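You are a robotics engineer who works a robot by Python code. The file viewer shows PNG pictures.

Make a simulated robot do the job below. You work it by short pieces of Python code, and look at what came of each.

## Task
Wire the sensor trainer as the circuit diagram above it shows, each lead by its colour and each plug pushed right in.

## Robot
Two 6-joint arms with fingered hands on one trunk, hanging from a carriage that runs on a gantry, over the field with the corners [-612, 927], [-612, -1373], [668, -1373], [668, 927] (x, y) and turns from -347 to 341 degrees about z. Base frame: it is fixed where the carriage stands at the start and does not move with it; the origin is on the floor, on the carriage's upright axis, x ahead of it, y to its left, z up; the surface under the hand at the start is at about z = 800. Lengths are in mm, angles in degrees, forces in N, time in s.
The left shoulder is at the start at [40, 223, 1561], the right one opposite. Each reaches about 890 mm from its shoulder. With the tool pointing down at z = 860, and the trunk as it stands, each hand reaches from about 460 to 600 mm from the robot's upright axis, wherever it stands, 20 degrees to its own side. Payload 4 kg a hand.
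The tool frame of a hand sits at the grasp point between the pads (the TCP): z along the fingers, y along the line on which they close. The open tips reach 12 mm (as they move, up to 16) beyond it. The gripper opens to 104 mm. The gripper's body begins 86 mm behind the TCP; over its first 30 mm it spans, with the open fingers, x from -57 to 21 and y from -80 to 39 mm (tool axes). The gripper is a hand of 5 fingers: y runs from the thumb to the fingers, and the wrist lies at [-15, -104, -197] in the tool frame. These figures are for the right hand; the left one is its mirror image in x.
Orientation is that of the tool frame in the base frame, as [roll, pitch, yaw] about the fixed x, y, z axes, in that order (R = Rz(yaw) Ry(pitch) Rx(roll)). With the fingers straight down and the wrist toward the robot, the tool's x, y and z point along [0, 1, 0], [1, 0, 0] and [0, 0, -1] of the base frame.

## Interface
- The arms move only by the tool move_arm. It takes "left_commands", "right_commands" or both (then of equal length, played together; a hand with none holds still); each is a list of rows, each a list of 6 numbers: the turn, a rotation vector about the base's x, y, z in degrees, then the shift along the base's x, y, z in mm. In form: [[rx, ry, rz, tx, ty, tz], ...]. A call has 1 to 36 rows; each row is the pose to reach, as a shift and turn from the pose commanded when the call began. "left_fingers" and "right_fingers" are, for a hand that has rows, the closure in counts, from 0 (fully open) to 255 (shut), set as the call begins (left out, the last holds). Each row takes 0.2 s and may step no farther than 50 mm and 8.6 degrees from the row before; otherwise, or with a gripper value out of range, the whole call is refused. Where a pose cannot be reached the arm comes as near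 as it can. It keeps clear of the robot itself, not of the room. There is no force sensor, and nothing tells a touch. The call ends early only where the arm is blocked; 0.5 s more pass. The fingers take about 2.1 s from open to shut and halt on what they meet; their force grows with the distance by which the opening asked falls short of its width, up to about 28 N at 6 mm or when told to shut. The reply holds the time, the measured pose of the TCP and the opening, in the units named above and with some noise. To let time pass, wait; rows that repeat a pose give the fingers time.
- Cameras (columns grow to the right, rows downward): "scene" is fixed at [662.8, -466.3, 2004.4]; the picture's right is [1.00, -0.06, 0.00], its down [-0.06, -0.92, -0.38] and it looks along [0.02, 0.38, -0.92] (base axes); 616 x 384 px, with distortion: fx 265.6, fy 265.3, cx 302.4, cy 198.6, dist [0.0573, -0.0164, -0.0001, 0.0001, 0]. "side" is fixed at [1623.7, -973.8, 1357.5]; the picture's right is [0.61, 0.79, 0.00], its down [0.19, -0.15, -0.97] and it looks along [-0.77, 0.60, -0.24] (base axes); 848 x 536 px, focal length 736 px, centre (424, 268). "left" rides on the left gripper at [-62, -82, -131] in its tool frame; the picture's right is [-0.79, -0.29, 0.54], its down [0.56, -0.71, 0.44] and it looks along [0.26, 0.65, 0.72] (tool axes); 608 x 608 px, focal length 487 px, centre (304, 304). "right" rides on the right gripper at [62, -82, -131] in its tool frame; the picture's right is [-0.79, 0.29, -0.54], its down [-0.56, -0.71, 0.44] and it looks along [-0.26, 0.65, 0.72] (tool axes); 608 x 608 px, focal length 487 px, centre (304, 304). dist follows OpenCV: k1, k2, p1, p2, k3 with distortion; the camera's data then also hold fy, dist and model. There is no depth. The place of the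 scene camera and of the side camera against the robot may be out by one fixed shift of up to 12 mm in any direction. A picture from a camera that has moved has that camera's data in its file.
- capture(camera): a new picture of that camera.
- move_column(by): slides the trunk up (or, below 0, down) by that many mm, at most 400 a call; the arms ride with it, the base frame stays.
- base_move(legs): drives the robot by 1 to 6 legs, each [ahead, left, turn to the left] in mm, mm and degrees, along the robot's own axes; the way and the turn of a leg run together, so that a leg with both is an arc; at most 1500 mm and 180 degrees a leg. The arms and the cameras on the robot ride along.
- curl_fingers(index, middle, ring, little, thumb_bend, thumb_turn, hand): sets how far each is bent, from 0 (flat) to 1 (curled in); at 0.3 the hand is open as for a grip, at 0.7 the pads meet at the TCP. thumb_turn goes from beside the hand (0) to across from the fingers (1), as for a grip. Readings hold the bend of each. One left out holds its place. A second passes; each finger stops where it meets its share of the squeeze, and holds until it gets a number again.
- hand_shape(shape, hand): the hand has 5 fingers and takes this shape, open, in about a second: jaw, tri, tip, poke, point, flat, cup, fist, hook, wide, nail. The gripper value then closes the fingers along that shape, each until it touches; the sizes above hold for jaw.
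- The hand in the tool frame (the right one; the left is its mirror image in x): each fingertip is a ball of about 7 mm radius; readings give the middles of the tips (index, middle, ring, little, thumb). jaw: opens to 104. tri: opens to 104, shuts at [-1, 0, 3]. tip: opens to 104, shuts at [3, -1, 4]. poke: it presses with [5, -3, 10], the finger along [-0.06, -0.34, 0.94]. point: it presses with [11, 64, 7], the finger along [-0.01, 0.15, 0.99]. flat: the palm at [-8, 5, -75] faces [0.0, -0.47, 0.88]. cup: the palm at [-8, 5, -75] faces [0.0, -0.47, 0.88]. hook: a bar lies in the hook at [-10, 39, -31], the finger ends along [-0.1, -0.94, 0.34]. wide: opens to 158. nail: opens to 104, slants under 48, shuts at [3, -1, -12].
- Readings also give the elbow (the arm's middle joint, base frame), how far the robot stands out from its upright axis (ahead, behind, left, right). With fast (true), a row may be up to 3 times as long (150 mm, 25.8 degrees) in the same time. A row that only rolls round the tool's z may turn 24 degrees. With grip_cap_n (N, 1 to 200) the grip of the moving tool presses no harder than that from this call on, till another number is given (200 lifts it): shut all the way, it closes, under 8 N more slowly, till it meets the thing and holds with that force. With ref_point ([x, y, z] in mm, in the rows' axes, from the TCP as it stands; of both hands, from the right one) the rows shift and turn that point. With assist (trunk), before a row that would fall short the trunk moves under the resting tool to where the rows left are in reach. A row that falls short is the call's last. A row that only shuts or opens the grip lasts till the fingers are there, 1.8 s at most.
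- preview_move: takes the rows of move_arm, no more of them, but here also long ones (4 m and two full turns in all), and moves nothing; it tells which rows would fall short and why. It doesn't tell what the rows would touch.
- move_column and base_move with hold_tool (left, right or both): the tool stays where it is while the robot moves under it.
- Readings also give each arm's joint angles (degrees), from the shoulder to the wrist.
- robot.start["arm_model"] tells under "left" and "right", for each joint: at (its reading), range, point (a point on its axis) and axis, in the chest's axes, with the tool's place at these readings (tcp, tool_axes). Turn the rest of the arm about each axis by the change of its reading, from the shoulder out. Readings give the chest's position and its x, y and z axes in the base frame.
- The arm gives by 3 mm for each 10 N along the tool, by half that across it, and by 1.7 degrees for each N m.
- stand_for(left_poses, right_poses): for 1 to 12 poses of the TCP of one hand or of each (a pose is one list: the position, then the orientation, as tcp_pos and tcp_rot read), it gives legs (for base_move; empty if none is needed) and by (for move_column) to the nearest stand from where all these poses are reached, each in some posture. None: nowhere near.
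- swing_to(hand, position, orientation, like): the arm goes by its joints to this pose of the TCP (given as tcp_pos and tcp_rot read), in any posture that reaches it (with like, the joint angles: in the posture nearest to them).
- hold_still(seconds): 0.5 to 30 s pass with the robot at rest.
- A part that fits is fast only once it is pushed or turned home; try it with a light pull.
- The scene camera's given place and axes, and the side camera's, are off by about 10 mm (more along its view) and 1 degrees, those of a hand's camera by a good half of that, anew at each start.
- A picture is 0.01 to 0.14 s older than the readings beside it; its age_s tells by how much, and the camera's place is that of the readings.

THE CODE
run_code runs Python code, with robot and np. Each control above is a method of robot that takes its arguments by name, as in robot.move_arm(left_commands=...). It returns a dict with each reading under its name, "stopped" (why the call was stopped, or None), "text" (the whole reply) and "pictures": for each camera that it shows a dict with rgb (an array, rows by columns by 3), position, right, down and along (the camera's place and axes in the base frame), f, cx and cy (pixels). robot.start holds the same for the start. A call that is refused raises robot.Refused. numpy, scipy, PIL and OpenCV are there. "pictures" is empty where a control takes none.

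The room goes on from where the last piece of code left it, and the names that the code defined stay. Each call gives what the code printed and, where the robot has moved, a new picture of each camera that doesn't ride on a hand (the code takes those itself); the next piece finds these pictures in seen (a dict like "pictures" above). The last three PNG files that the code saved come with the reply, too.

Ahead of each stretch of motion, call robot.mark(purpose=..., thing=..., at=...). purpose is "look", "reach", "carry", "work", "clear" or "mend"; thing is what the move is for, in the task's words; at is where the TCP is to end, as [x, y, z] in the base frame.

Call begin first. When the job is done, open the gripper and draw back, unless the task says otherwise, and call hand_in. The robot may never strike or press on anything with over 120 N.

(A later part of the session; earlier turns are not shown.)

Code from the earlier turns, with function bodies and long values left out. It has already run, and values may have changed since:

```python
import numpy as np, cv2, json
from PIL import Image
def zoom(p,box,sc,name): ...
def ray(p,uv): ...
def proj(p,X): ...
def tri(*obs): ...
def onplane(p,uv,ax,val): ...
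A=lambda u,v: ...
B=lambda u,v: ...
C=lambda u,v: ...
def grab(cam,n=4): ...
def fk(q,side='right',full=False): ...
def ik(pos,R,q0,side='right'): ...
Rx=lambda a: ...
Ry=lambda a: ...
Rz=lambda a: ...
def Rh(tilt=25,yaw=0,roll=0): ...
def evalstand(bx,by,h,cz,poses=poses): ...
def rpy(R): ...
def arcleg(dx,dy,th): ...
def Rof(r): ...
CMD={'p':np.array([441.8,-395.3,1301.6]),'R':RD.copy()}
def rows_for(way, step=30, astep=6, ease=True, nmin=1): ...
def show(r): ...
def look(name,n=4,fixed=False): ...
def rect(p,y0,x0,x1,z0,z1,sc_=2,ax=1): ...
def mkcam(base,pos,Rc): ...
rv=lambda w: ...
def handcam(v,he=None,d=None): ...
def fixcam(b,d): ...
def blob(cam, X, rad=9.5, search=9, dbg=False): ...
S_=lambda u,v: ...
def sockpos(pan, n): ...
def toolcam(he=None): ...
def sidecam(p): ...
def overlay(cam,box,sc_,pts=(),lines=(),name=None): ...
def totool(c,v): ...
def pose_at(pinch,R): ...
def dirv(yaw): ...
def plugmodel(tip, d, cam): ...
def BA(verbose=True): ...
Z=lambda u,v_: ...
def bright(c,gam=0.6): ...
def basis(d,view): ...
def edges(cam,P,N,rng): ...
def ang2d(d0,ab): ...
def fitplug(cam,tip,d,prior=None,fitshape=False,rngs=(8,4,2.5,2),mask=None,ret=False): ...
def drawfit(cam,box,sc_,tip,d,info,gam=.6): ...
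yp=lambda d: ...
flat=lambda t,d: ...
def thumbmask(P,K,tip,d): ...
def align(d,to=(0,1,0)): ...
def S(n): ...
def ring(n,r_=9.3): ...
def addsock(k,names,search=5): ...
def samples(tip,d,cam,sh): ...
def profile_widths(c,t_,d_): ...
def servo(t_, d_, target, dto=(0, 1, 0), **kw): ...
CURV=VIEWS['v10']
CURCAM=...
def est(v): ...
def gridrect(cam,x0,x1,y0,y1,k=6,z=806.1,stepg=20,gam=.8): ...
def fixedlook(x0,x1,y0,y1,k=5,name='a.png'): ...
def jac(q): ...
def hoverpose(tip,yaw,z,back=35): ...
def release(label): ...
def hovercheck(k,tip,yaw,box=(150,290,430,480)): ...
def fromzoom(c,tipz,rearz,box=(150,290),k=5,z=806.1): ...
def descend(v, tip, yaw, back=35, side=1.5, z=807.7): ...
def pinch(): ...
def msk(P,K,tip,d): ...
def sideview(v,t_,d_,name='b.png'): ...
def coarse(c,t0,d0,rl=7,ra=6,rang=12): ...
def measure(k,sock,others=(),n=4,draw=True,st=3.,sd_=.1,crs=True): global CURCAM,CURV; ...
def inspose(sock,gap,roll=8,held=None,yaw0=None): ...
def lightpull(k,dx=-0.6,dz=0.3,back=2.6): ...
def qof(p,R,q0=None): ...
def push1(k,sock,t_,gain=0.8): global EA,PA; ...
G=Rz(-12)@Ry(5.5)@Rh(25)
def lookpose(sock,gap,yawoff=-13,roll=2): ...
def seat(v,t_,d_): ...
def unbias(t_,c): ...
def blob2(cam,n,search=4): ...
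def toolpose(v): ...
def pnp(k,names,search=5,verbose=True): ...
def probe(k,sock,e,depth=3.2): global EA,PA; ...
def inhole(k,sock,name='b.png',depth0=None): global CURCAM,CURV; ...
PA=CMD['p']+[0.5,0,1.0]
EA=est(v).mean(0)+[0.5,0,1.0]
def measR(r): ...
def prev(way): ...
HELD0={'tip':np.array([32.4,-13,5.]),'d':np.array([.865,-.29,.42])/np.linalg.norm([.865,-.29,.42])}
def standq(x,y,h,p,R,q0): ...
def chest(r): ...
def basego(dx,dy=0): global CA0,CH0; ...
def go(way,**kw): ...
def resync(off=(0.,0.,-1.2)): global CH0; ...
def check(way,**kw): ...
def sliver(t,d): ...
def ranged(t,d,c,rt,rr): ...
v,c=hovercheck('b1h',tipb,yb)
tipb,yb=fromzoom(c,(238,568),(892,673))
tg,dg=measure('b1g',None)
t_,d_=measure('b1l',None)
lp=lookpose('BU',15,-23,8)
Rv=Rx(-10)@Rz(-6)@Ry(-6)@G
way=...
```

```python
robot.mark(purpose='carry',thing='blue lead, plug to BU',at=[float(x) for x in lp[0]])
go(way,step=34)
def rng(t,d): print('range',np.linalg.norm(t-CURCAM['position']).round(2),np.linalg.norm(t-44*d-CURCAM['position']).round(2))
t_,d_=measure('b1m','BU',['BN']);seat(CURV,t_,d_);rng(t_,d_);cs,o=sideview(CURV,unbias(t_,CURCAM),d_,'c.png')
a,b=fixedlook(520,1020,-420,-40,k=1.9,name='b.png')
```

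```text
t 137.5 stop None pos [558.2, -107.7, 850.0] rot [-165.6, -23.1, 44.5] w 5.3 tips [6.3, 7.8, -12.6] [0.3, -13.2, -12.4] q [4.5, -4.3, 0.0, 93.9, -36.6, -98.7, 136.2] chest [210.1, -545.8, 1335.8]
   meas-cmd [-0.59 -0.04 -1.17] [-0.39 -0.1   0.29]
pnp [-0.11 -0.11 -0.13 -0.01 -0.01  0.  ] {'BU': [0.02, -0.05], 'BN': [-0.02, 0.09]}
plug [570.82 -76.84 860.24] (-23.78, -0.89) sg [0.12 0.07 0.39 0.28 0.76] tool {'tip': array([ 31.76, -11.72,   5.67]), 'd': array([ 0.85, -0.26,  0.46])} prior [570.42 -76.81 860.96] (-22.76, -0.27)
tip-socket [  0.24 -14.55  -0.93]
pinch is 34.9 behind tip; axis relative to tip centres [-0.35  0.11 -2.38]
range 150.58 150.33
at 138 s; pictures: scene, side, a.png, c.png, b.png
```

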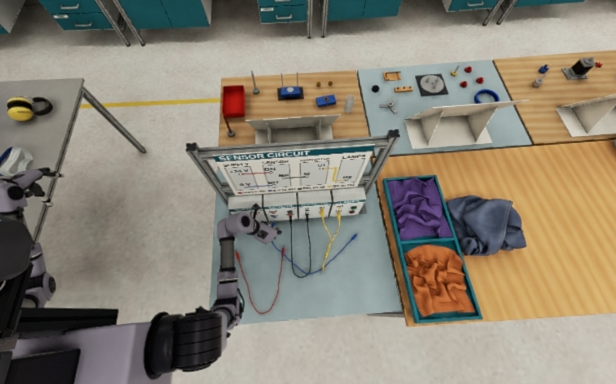

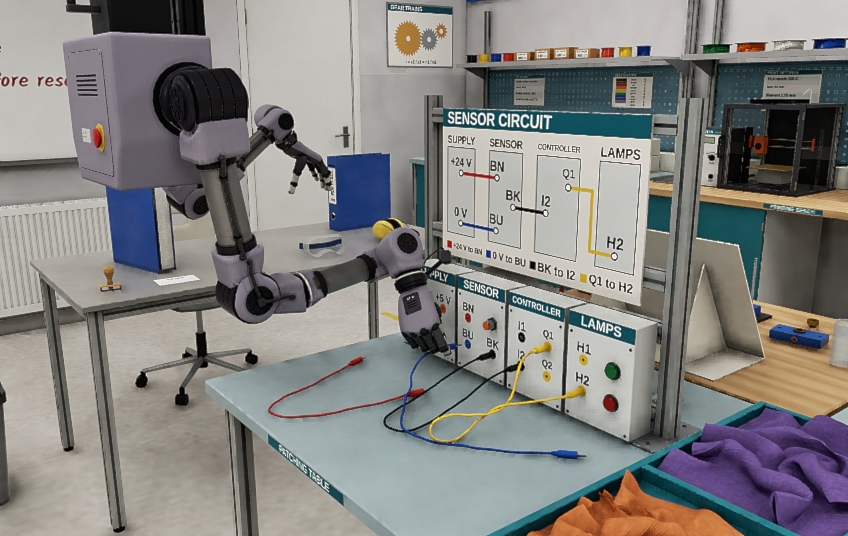

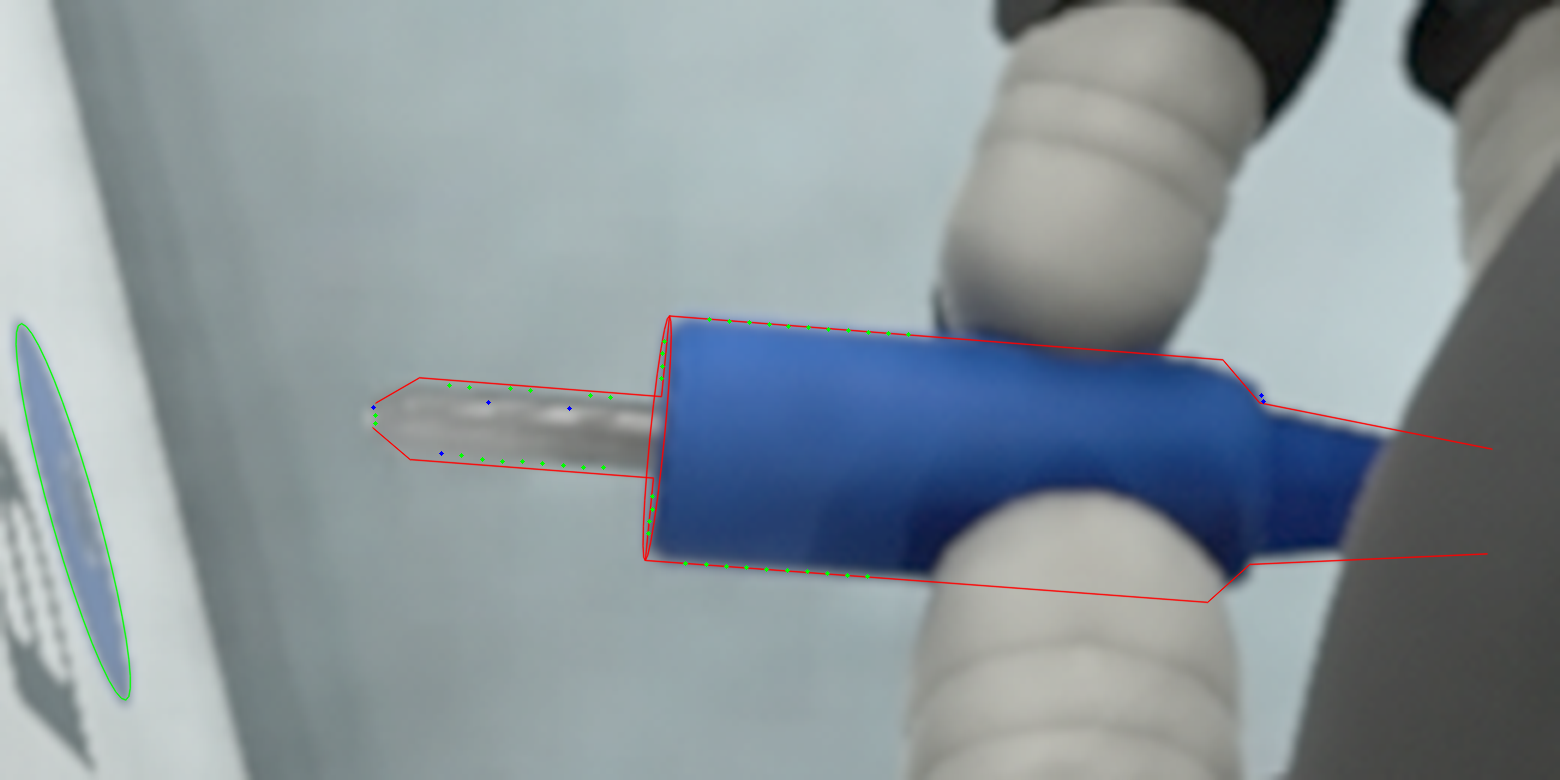

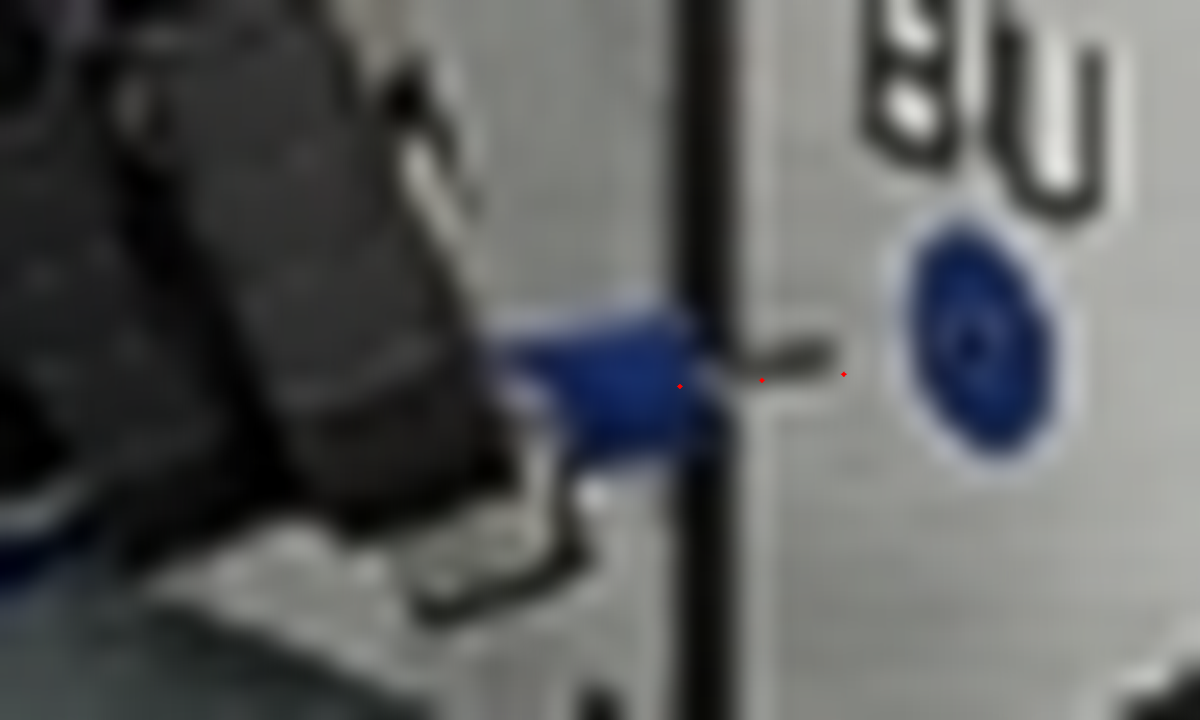

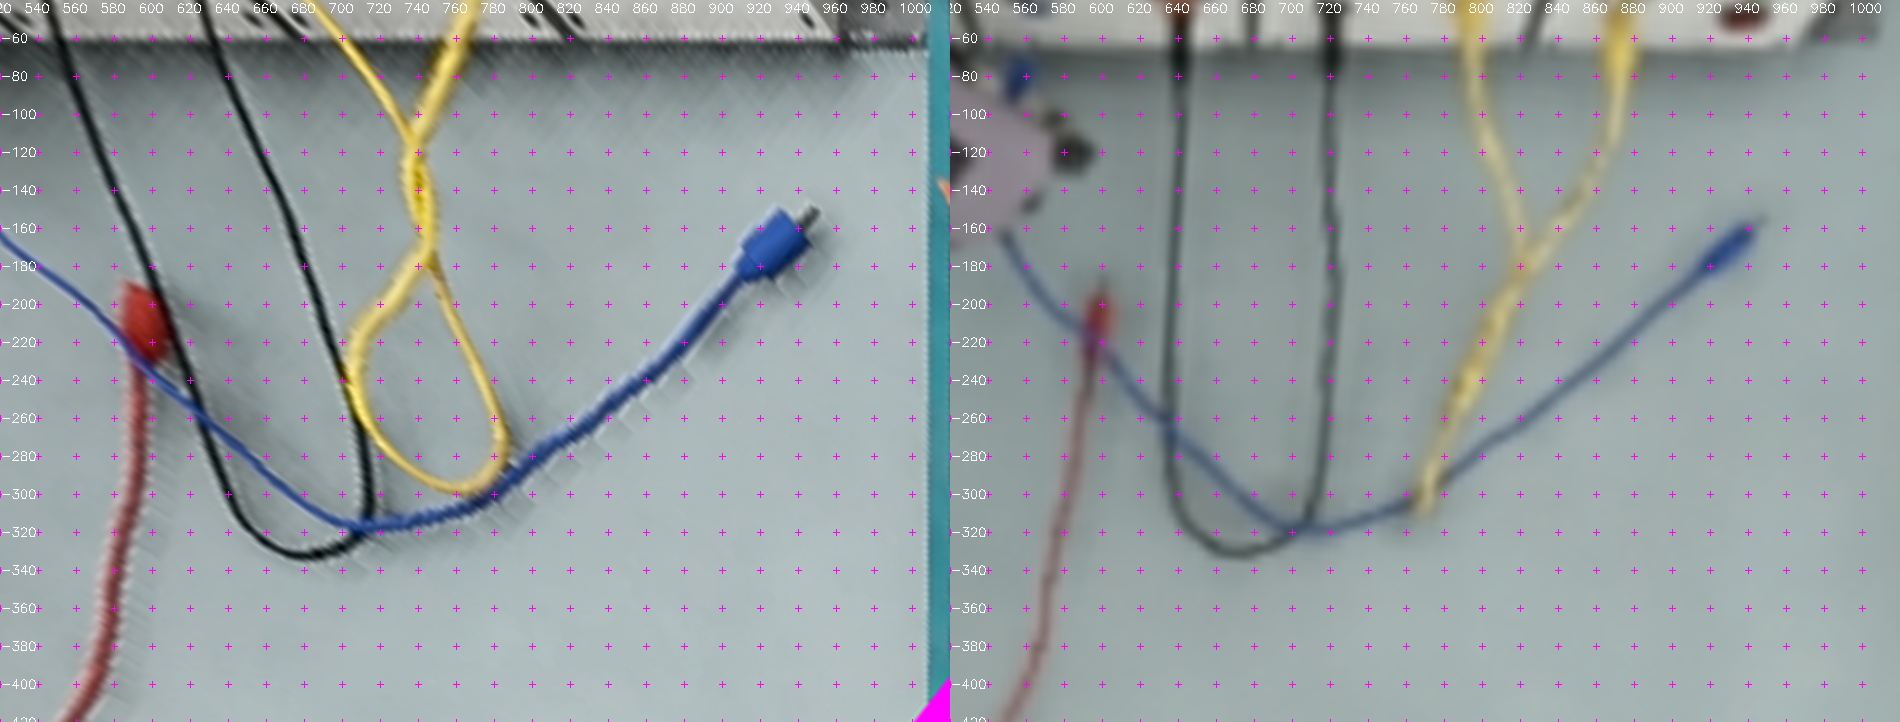

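```python
print('socket in side zoom',(proj(cs,S('BU'))-o)*24)
RT,RR=148.6,149.1
t2,d2=ranged(t_,d_,CURCAM,RT,RR);print(t2-S('BU'),yp(d2))
HELD=CURV['held']
robot.mark(purpose='carry',thing='blue lead, plug to BU',at=[float(x) for x in inspose('BU',3,8)[0]])
servo(t2,d2,S('BU')+[0,-3.5,0],dto=dirv(1.0),step=8,astep=5)
t_,d_=measure('b1n','BU',['BN']);rng(t_,d_)
t2,d2=ranged(t_,d_,CURCAM,RT,RR);print('e',t2-S('BU'),yp(d2))
Image.fromarray(CURV['rgb']).resize((1000,1000),Image.LANCZOS).save('b.png')
```

```text
socket in side zoom [979.66 342.04]
[ -0.37 -14.58   0.95] (-23.51, 0.05)
t 139.4 stop None pos [573.6, -99.3, 849.7] rot [-165.5, -23.5, 68.8] w 5.3 tips [6.3, 7.8, -12.6] [0.3, -13.2, -12.4] q [-1.2, 1.8, 0.0, 100.7, -27.8, -87.1, 115.6] chest [210.0, -545.7, 1335.8]
   meas-cmd [ 0.81 -0.44 -0.54] [ 0.13 -0.3   0.12]
pnp [ 0.97  0.31  0.04 -0.01 -0.02 -0.01] {'BU': [0.02, -0.23], 'BN': [-0.07, 0.23]}
plug [572.99 -65.23 860.68] (1.32, 2.75) sg [0.1  0.03 0.21 0.21 0.  ] tool {'tip': array([ 32.11, -11.96,   5.04]), 'd': array([ 0.87, -0.29,  0.41])} prior [573.04 -65.3  859.92] (0.67, -0.57)
tip-socket [ 2.41 -2.94 -0.49]
range 149.86 152.13
e [ 2.06 -3.13  0.7 ] (0.69, 0.56)
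at 139 s; pictures: scene, side, a.png, b.png
```

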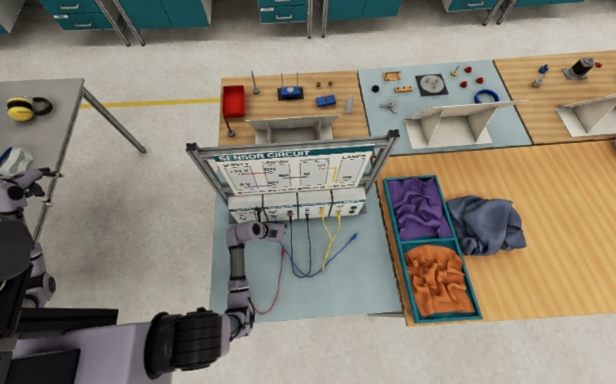

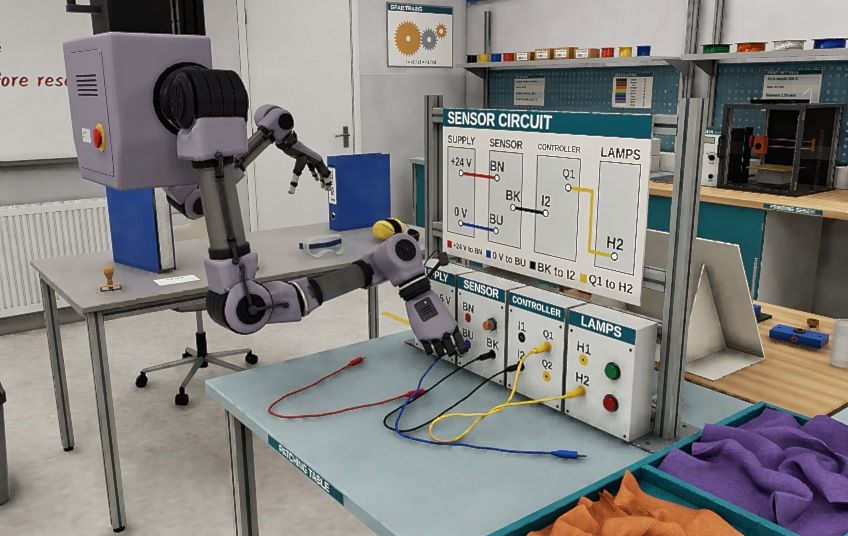

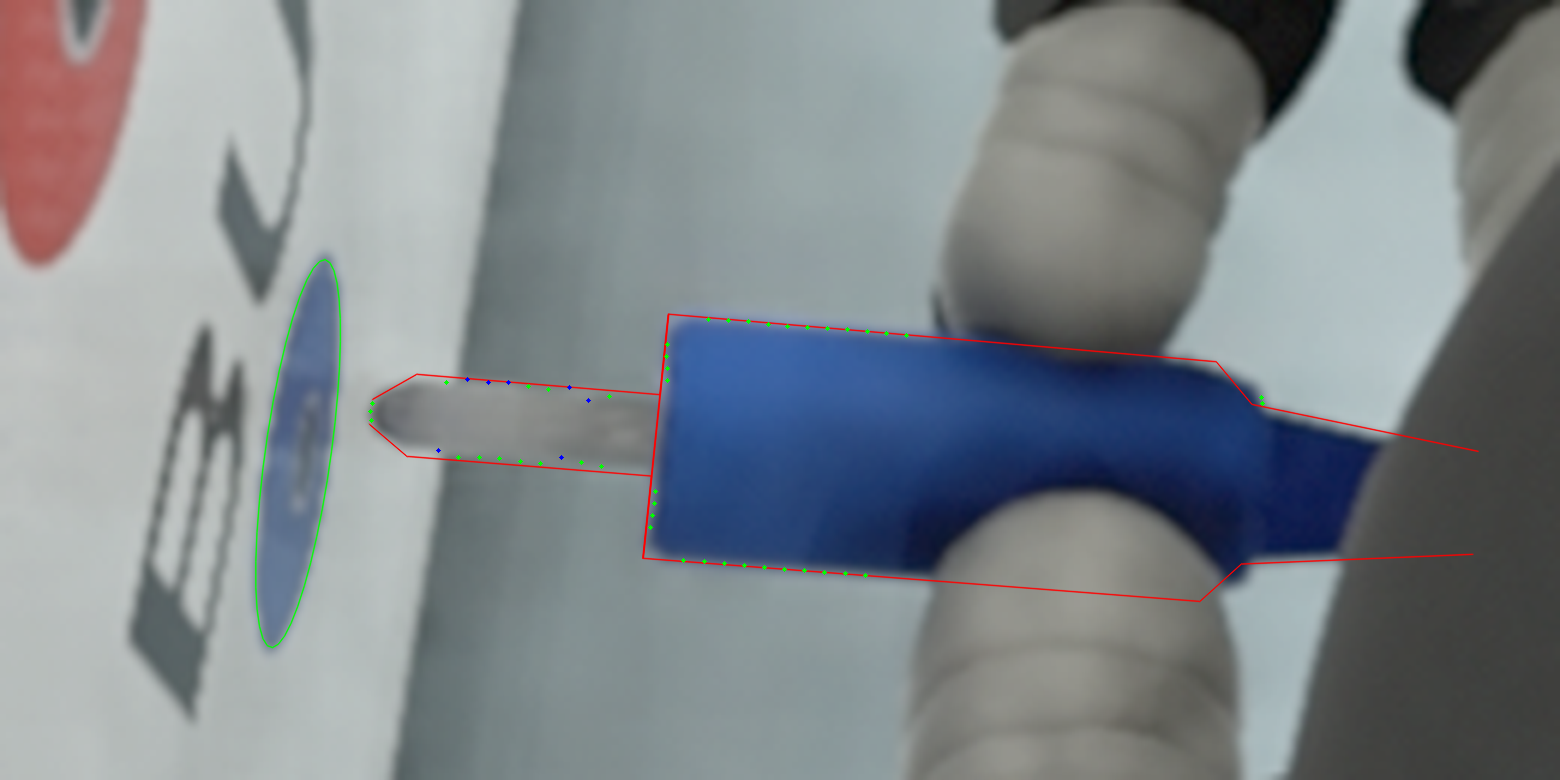

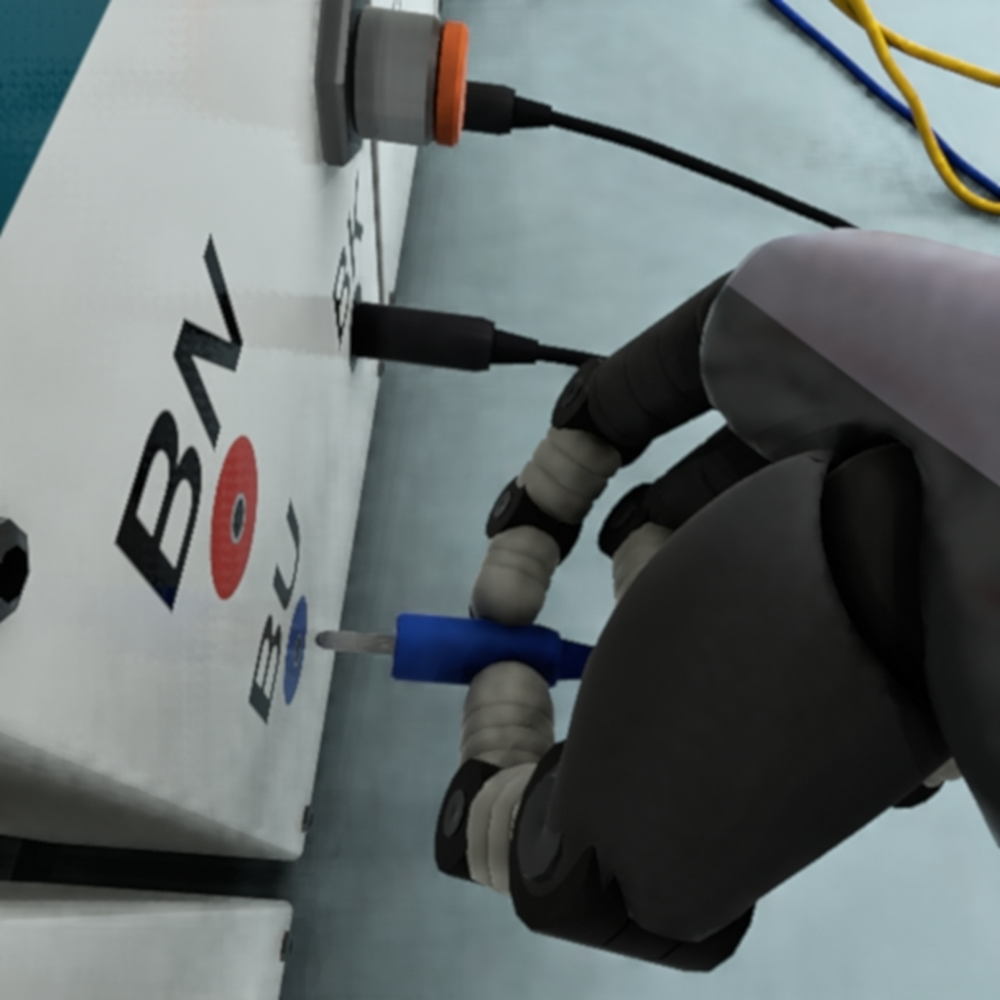

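```python
robot.mark(purpose='work',thing='blue plug into BU',at=[float(x) for x in CMD['p']+[-2.3,19,-0.6]])
v=probe('b1p','BU',np.array([2.35,-3.1,0.6]))
```

```text
t 140.4 stop None pos [571.2, -92.6, 849.3] rot [-165.5, -23.3, 68.8] w 5.6 tips [6.3, 7.8, -12.6] [0.3, -13.2, -12.4] q [-0.2, 1.2, 0.0, 99.5, -28.4, -87.1, 115.6] chest [210.2, -545.9, 1335.8]
   meas-cmd [ 0.96 -0.04 -0.44] [-0.05 -0.23  0.12]
hand moved [0.54 4.37 0.22] cmd [-0.2  5.1  0.1]
at 140 s; pictures: scene, side, a.png
```

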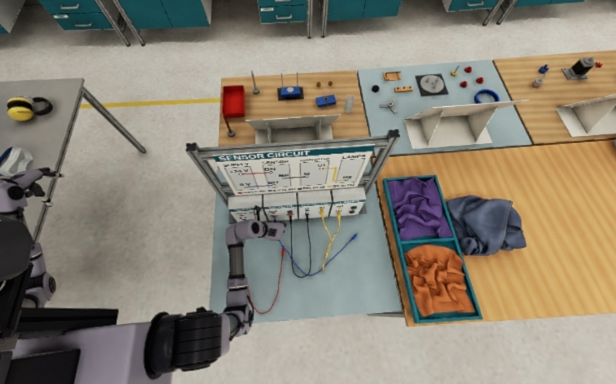

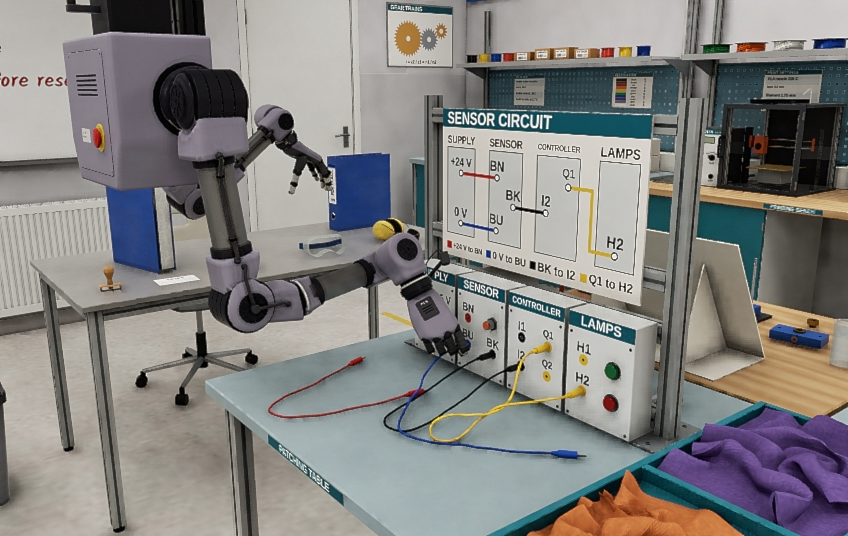

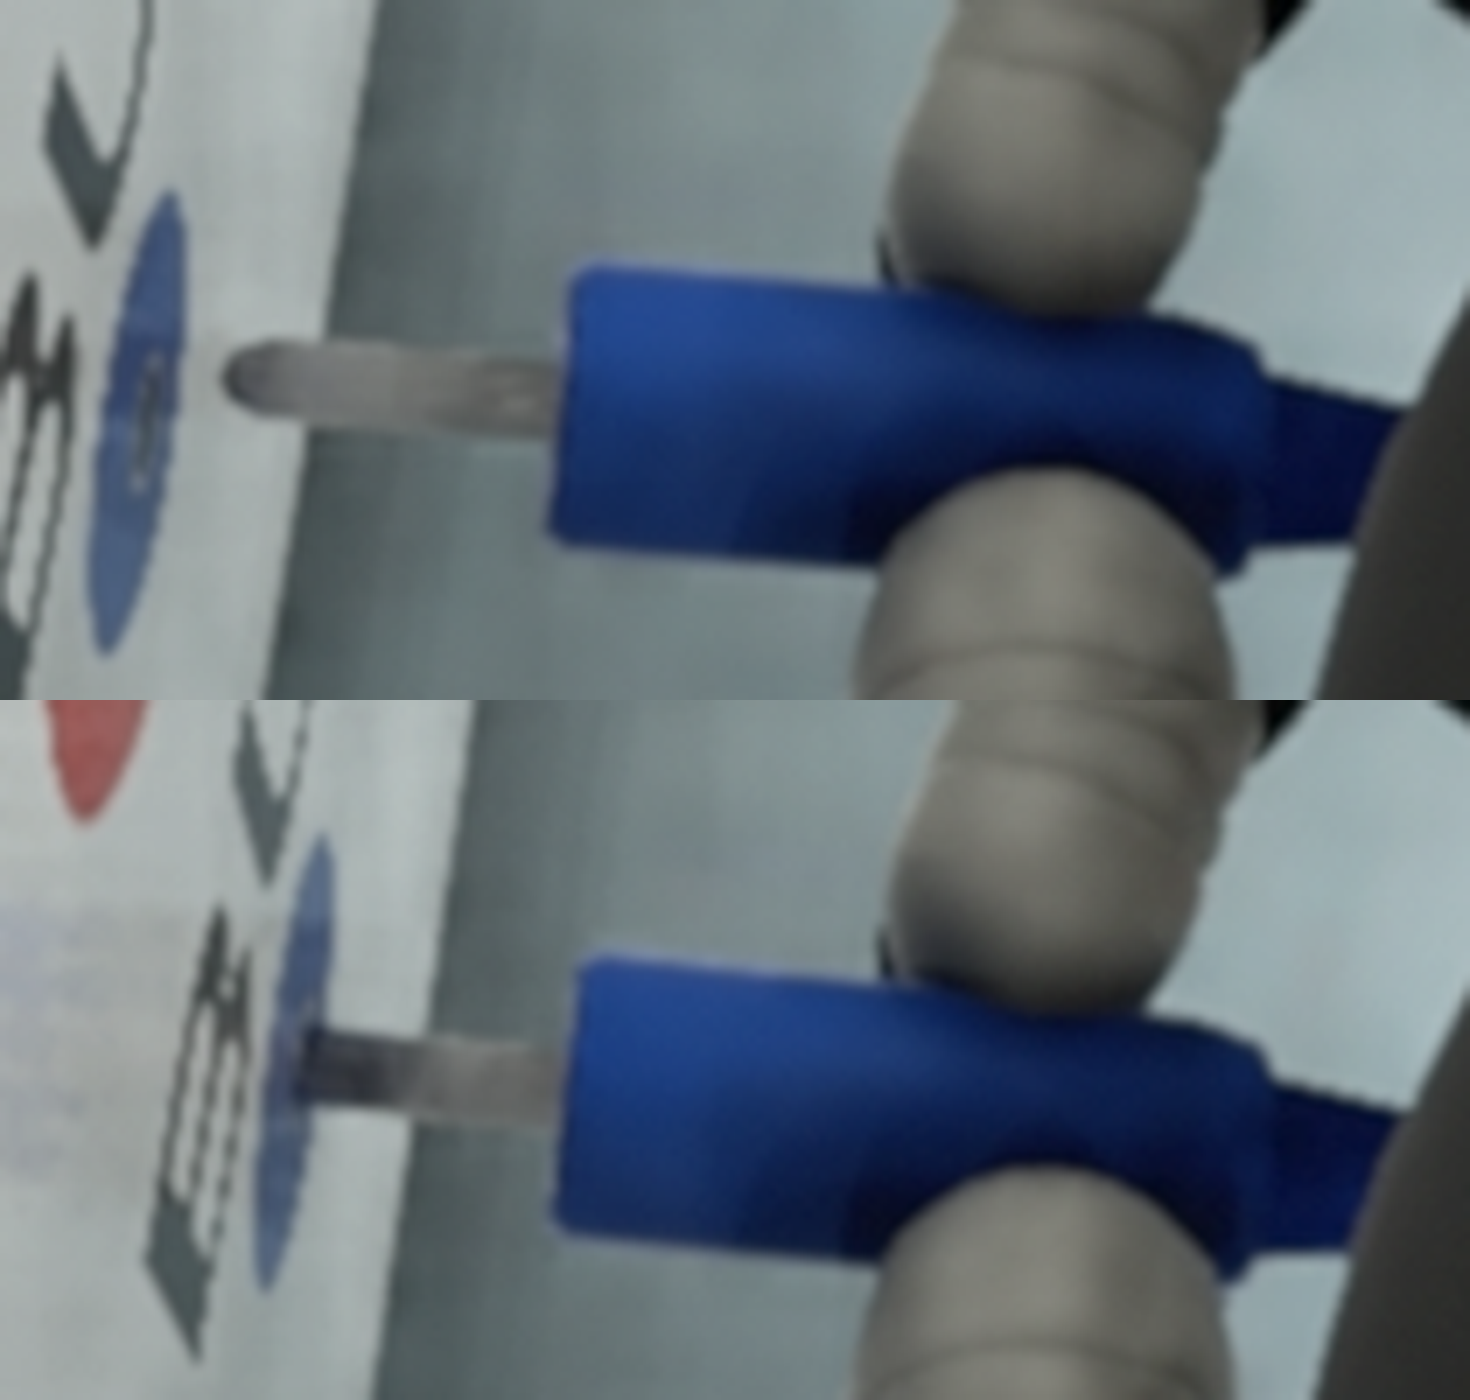

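```python
def push(k,d,cap=None,name='a.png',step=4):
    kw={} if cap is None else {'grip_cap_n':cap}
    go([(PA+d,CMD['R'])],step=step,ease=False,**kw)
    v=look(k,3);print('hand moved',est(v).mean(0)-EA,'cmd',CMD['p']-PA,'cam',v['position'])
    zoom(bright(v,.8),(170,335,380,450),7,name);return v
v=push('b1q',[-1.3,13,0.9],22)
```

```text
t 141.4 stop None pos [569.6, -87.6, 849.2] rot [-165.5, -23.3, 68.7] w 4.7 tips [6.3, 7.8, -12.6] [-0.9, -12.5, -12.6] q [0.9, 1.1, 0.0, 98.4, -28.5, -87.1, 115.6] chest [210.3, -546.4, 1335.8]
   meas-cmd [ 0.46 -2.94 -1.34] [-0.05 -0.23  0.02]
hand moved [-0.68 10.1   0.31] cmd [-1.3 13.   0.9] cam [ 526.1  -71.7 1009.7]
at 141 s; pictures: scene, side, a.png
```

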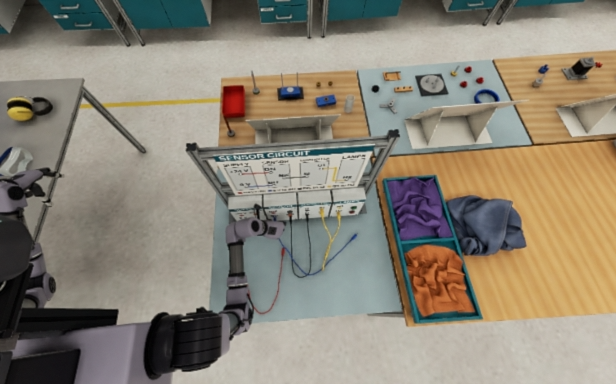

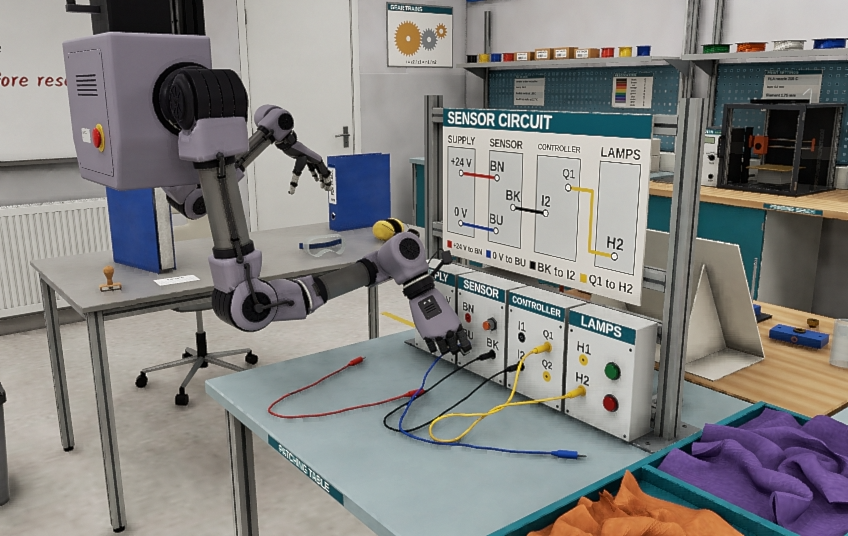

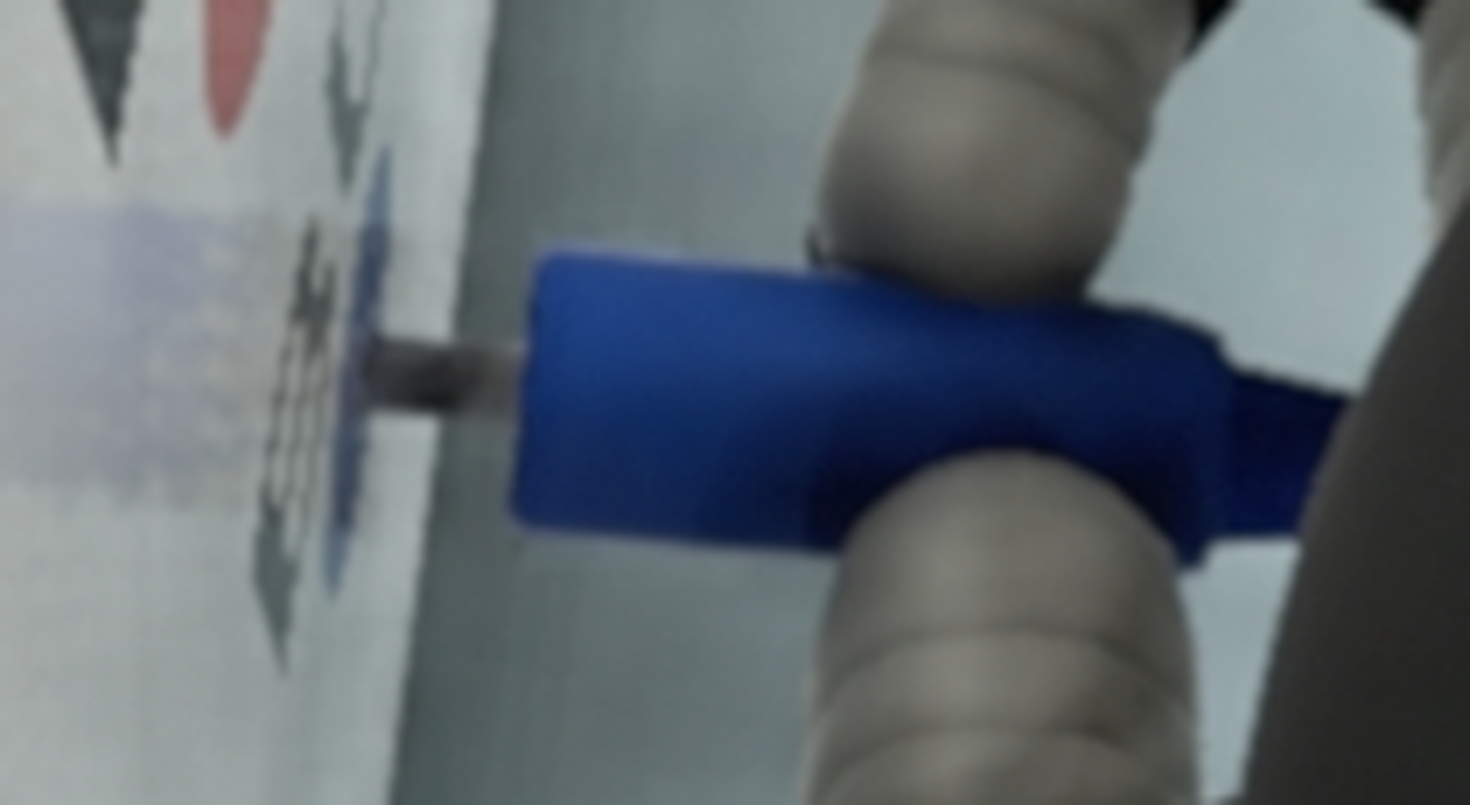

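```python
v=push('b1r',[-3.0,26.5,2.6],25)
```

```text
t 142.7 stop None pos [570.3, -78.0, 850.7] rot [-165.7, -23.1, 68.5] w 4.5 tips [6.3, 7.8, -12.6] [-3.3, -9.7, -14.7] q [3.0, 0.9, 0.0, 96.2, -28.8, -87.3, 115.7] chest [209.1, -548.0, 1337.2]
   meas-cmd [ 2.86 -6.84 -1.54] [-0.31 -0.33 -0.26]
hand moved [-1.03 19.45  1.55] cmd [-3.  26.5  2.6] cam [ 526.   -61.3 1009.9]
at 143 s; pictures: scene, side, a.png
```

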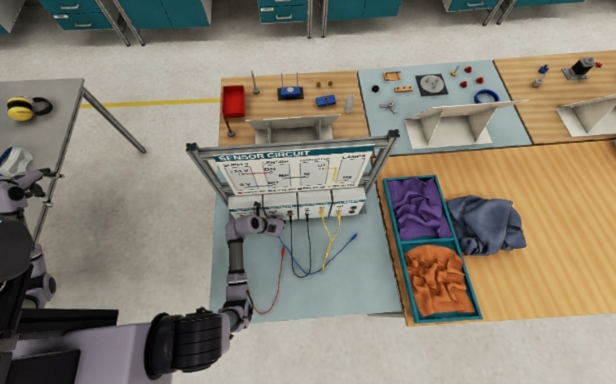

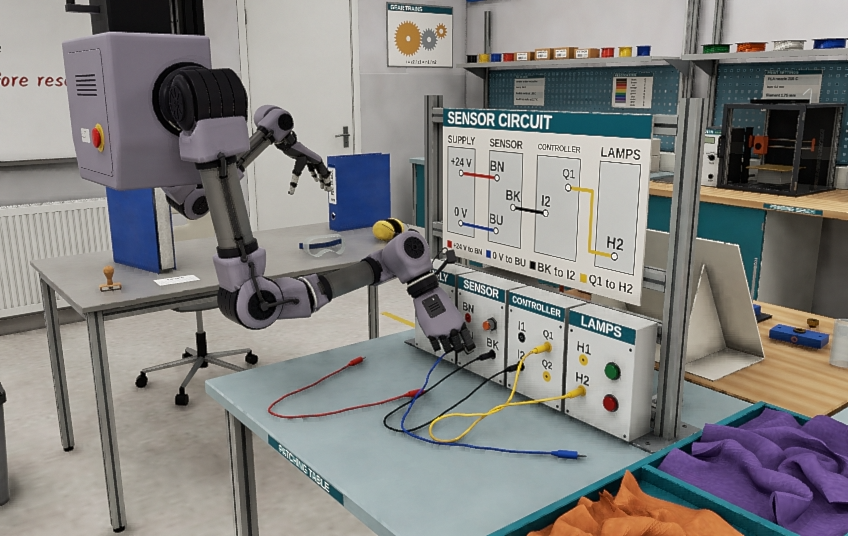

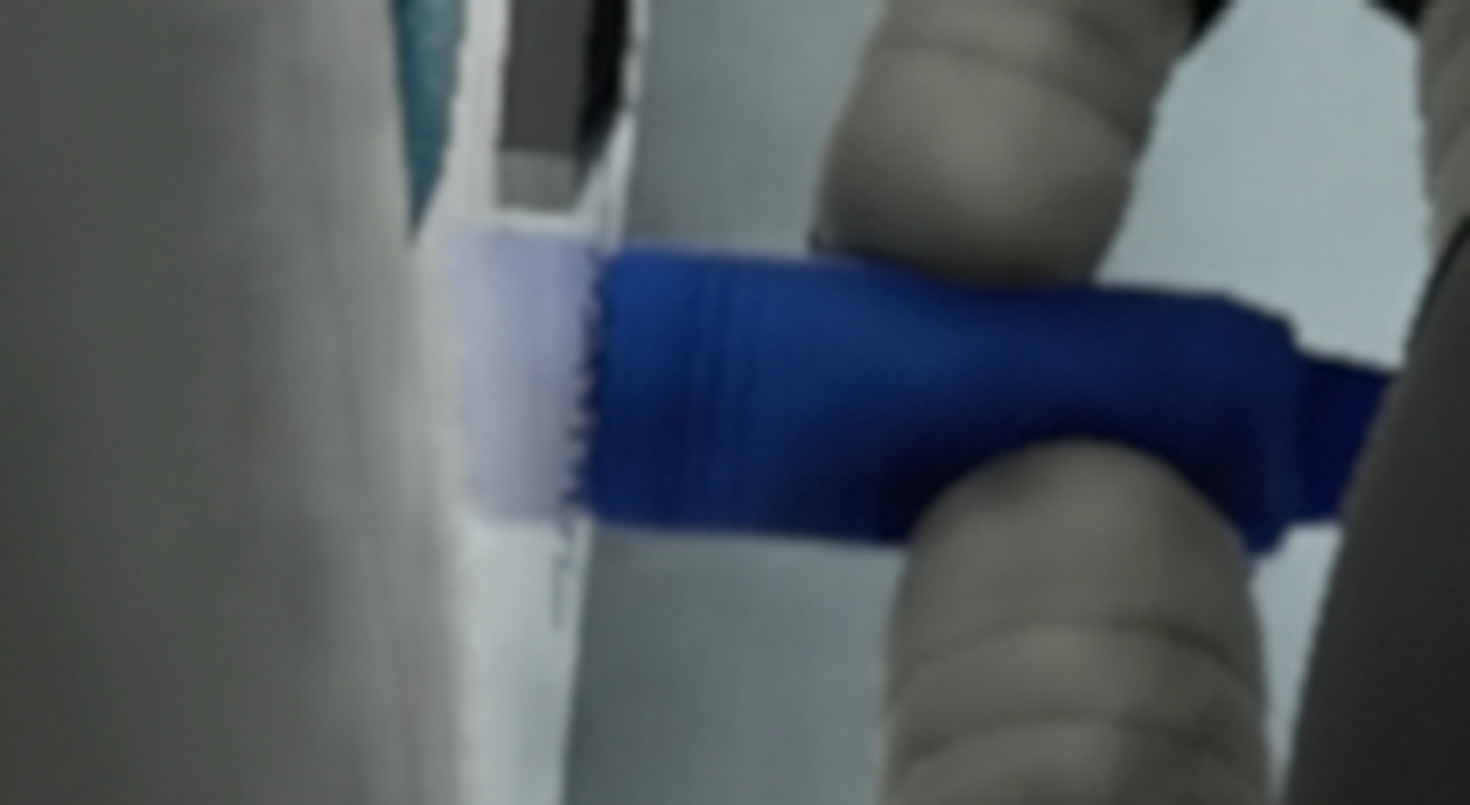

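```python
v=lightpull('b1t',dx=-0.4,dz=0.4,back=3.2)
a,b=fixedlook(700,1020,-360,-60,k=3,name='b.png')
```

```text
t 143.6 stop None pos [570.5, -77.7, 849.9] rot [-165.5, -23.5, 68.7] w 4.4 tips [6.3, 7.8, -12.6] [-1.9, -10.7, -13.8] q [2.0, 1.2, 0.0, 97.1, -28.5, -86.9, 115.7] chest [208.7, -546.0, 1337.1]
   meas-cmd [ 0.46  3.04 -0.14] [ 0.13 -0.3   0.02]
hand moved [-0.5  18.43  1.24] cmd [-0.4  16.92  0.4 ]
at 144 s; pictures: scene, side, a.png, b.png
```

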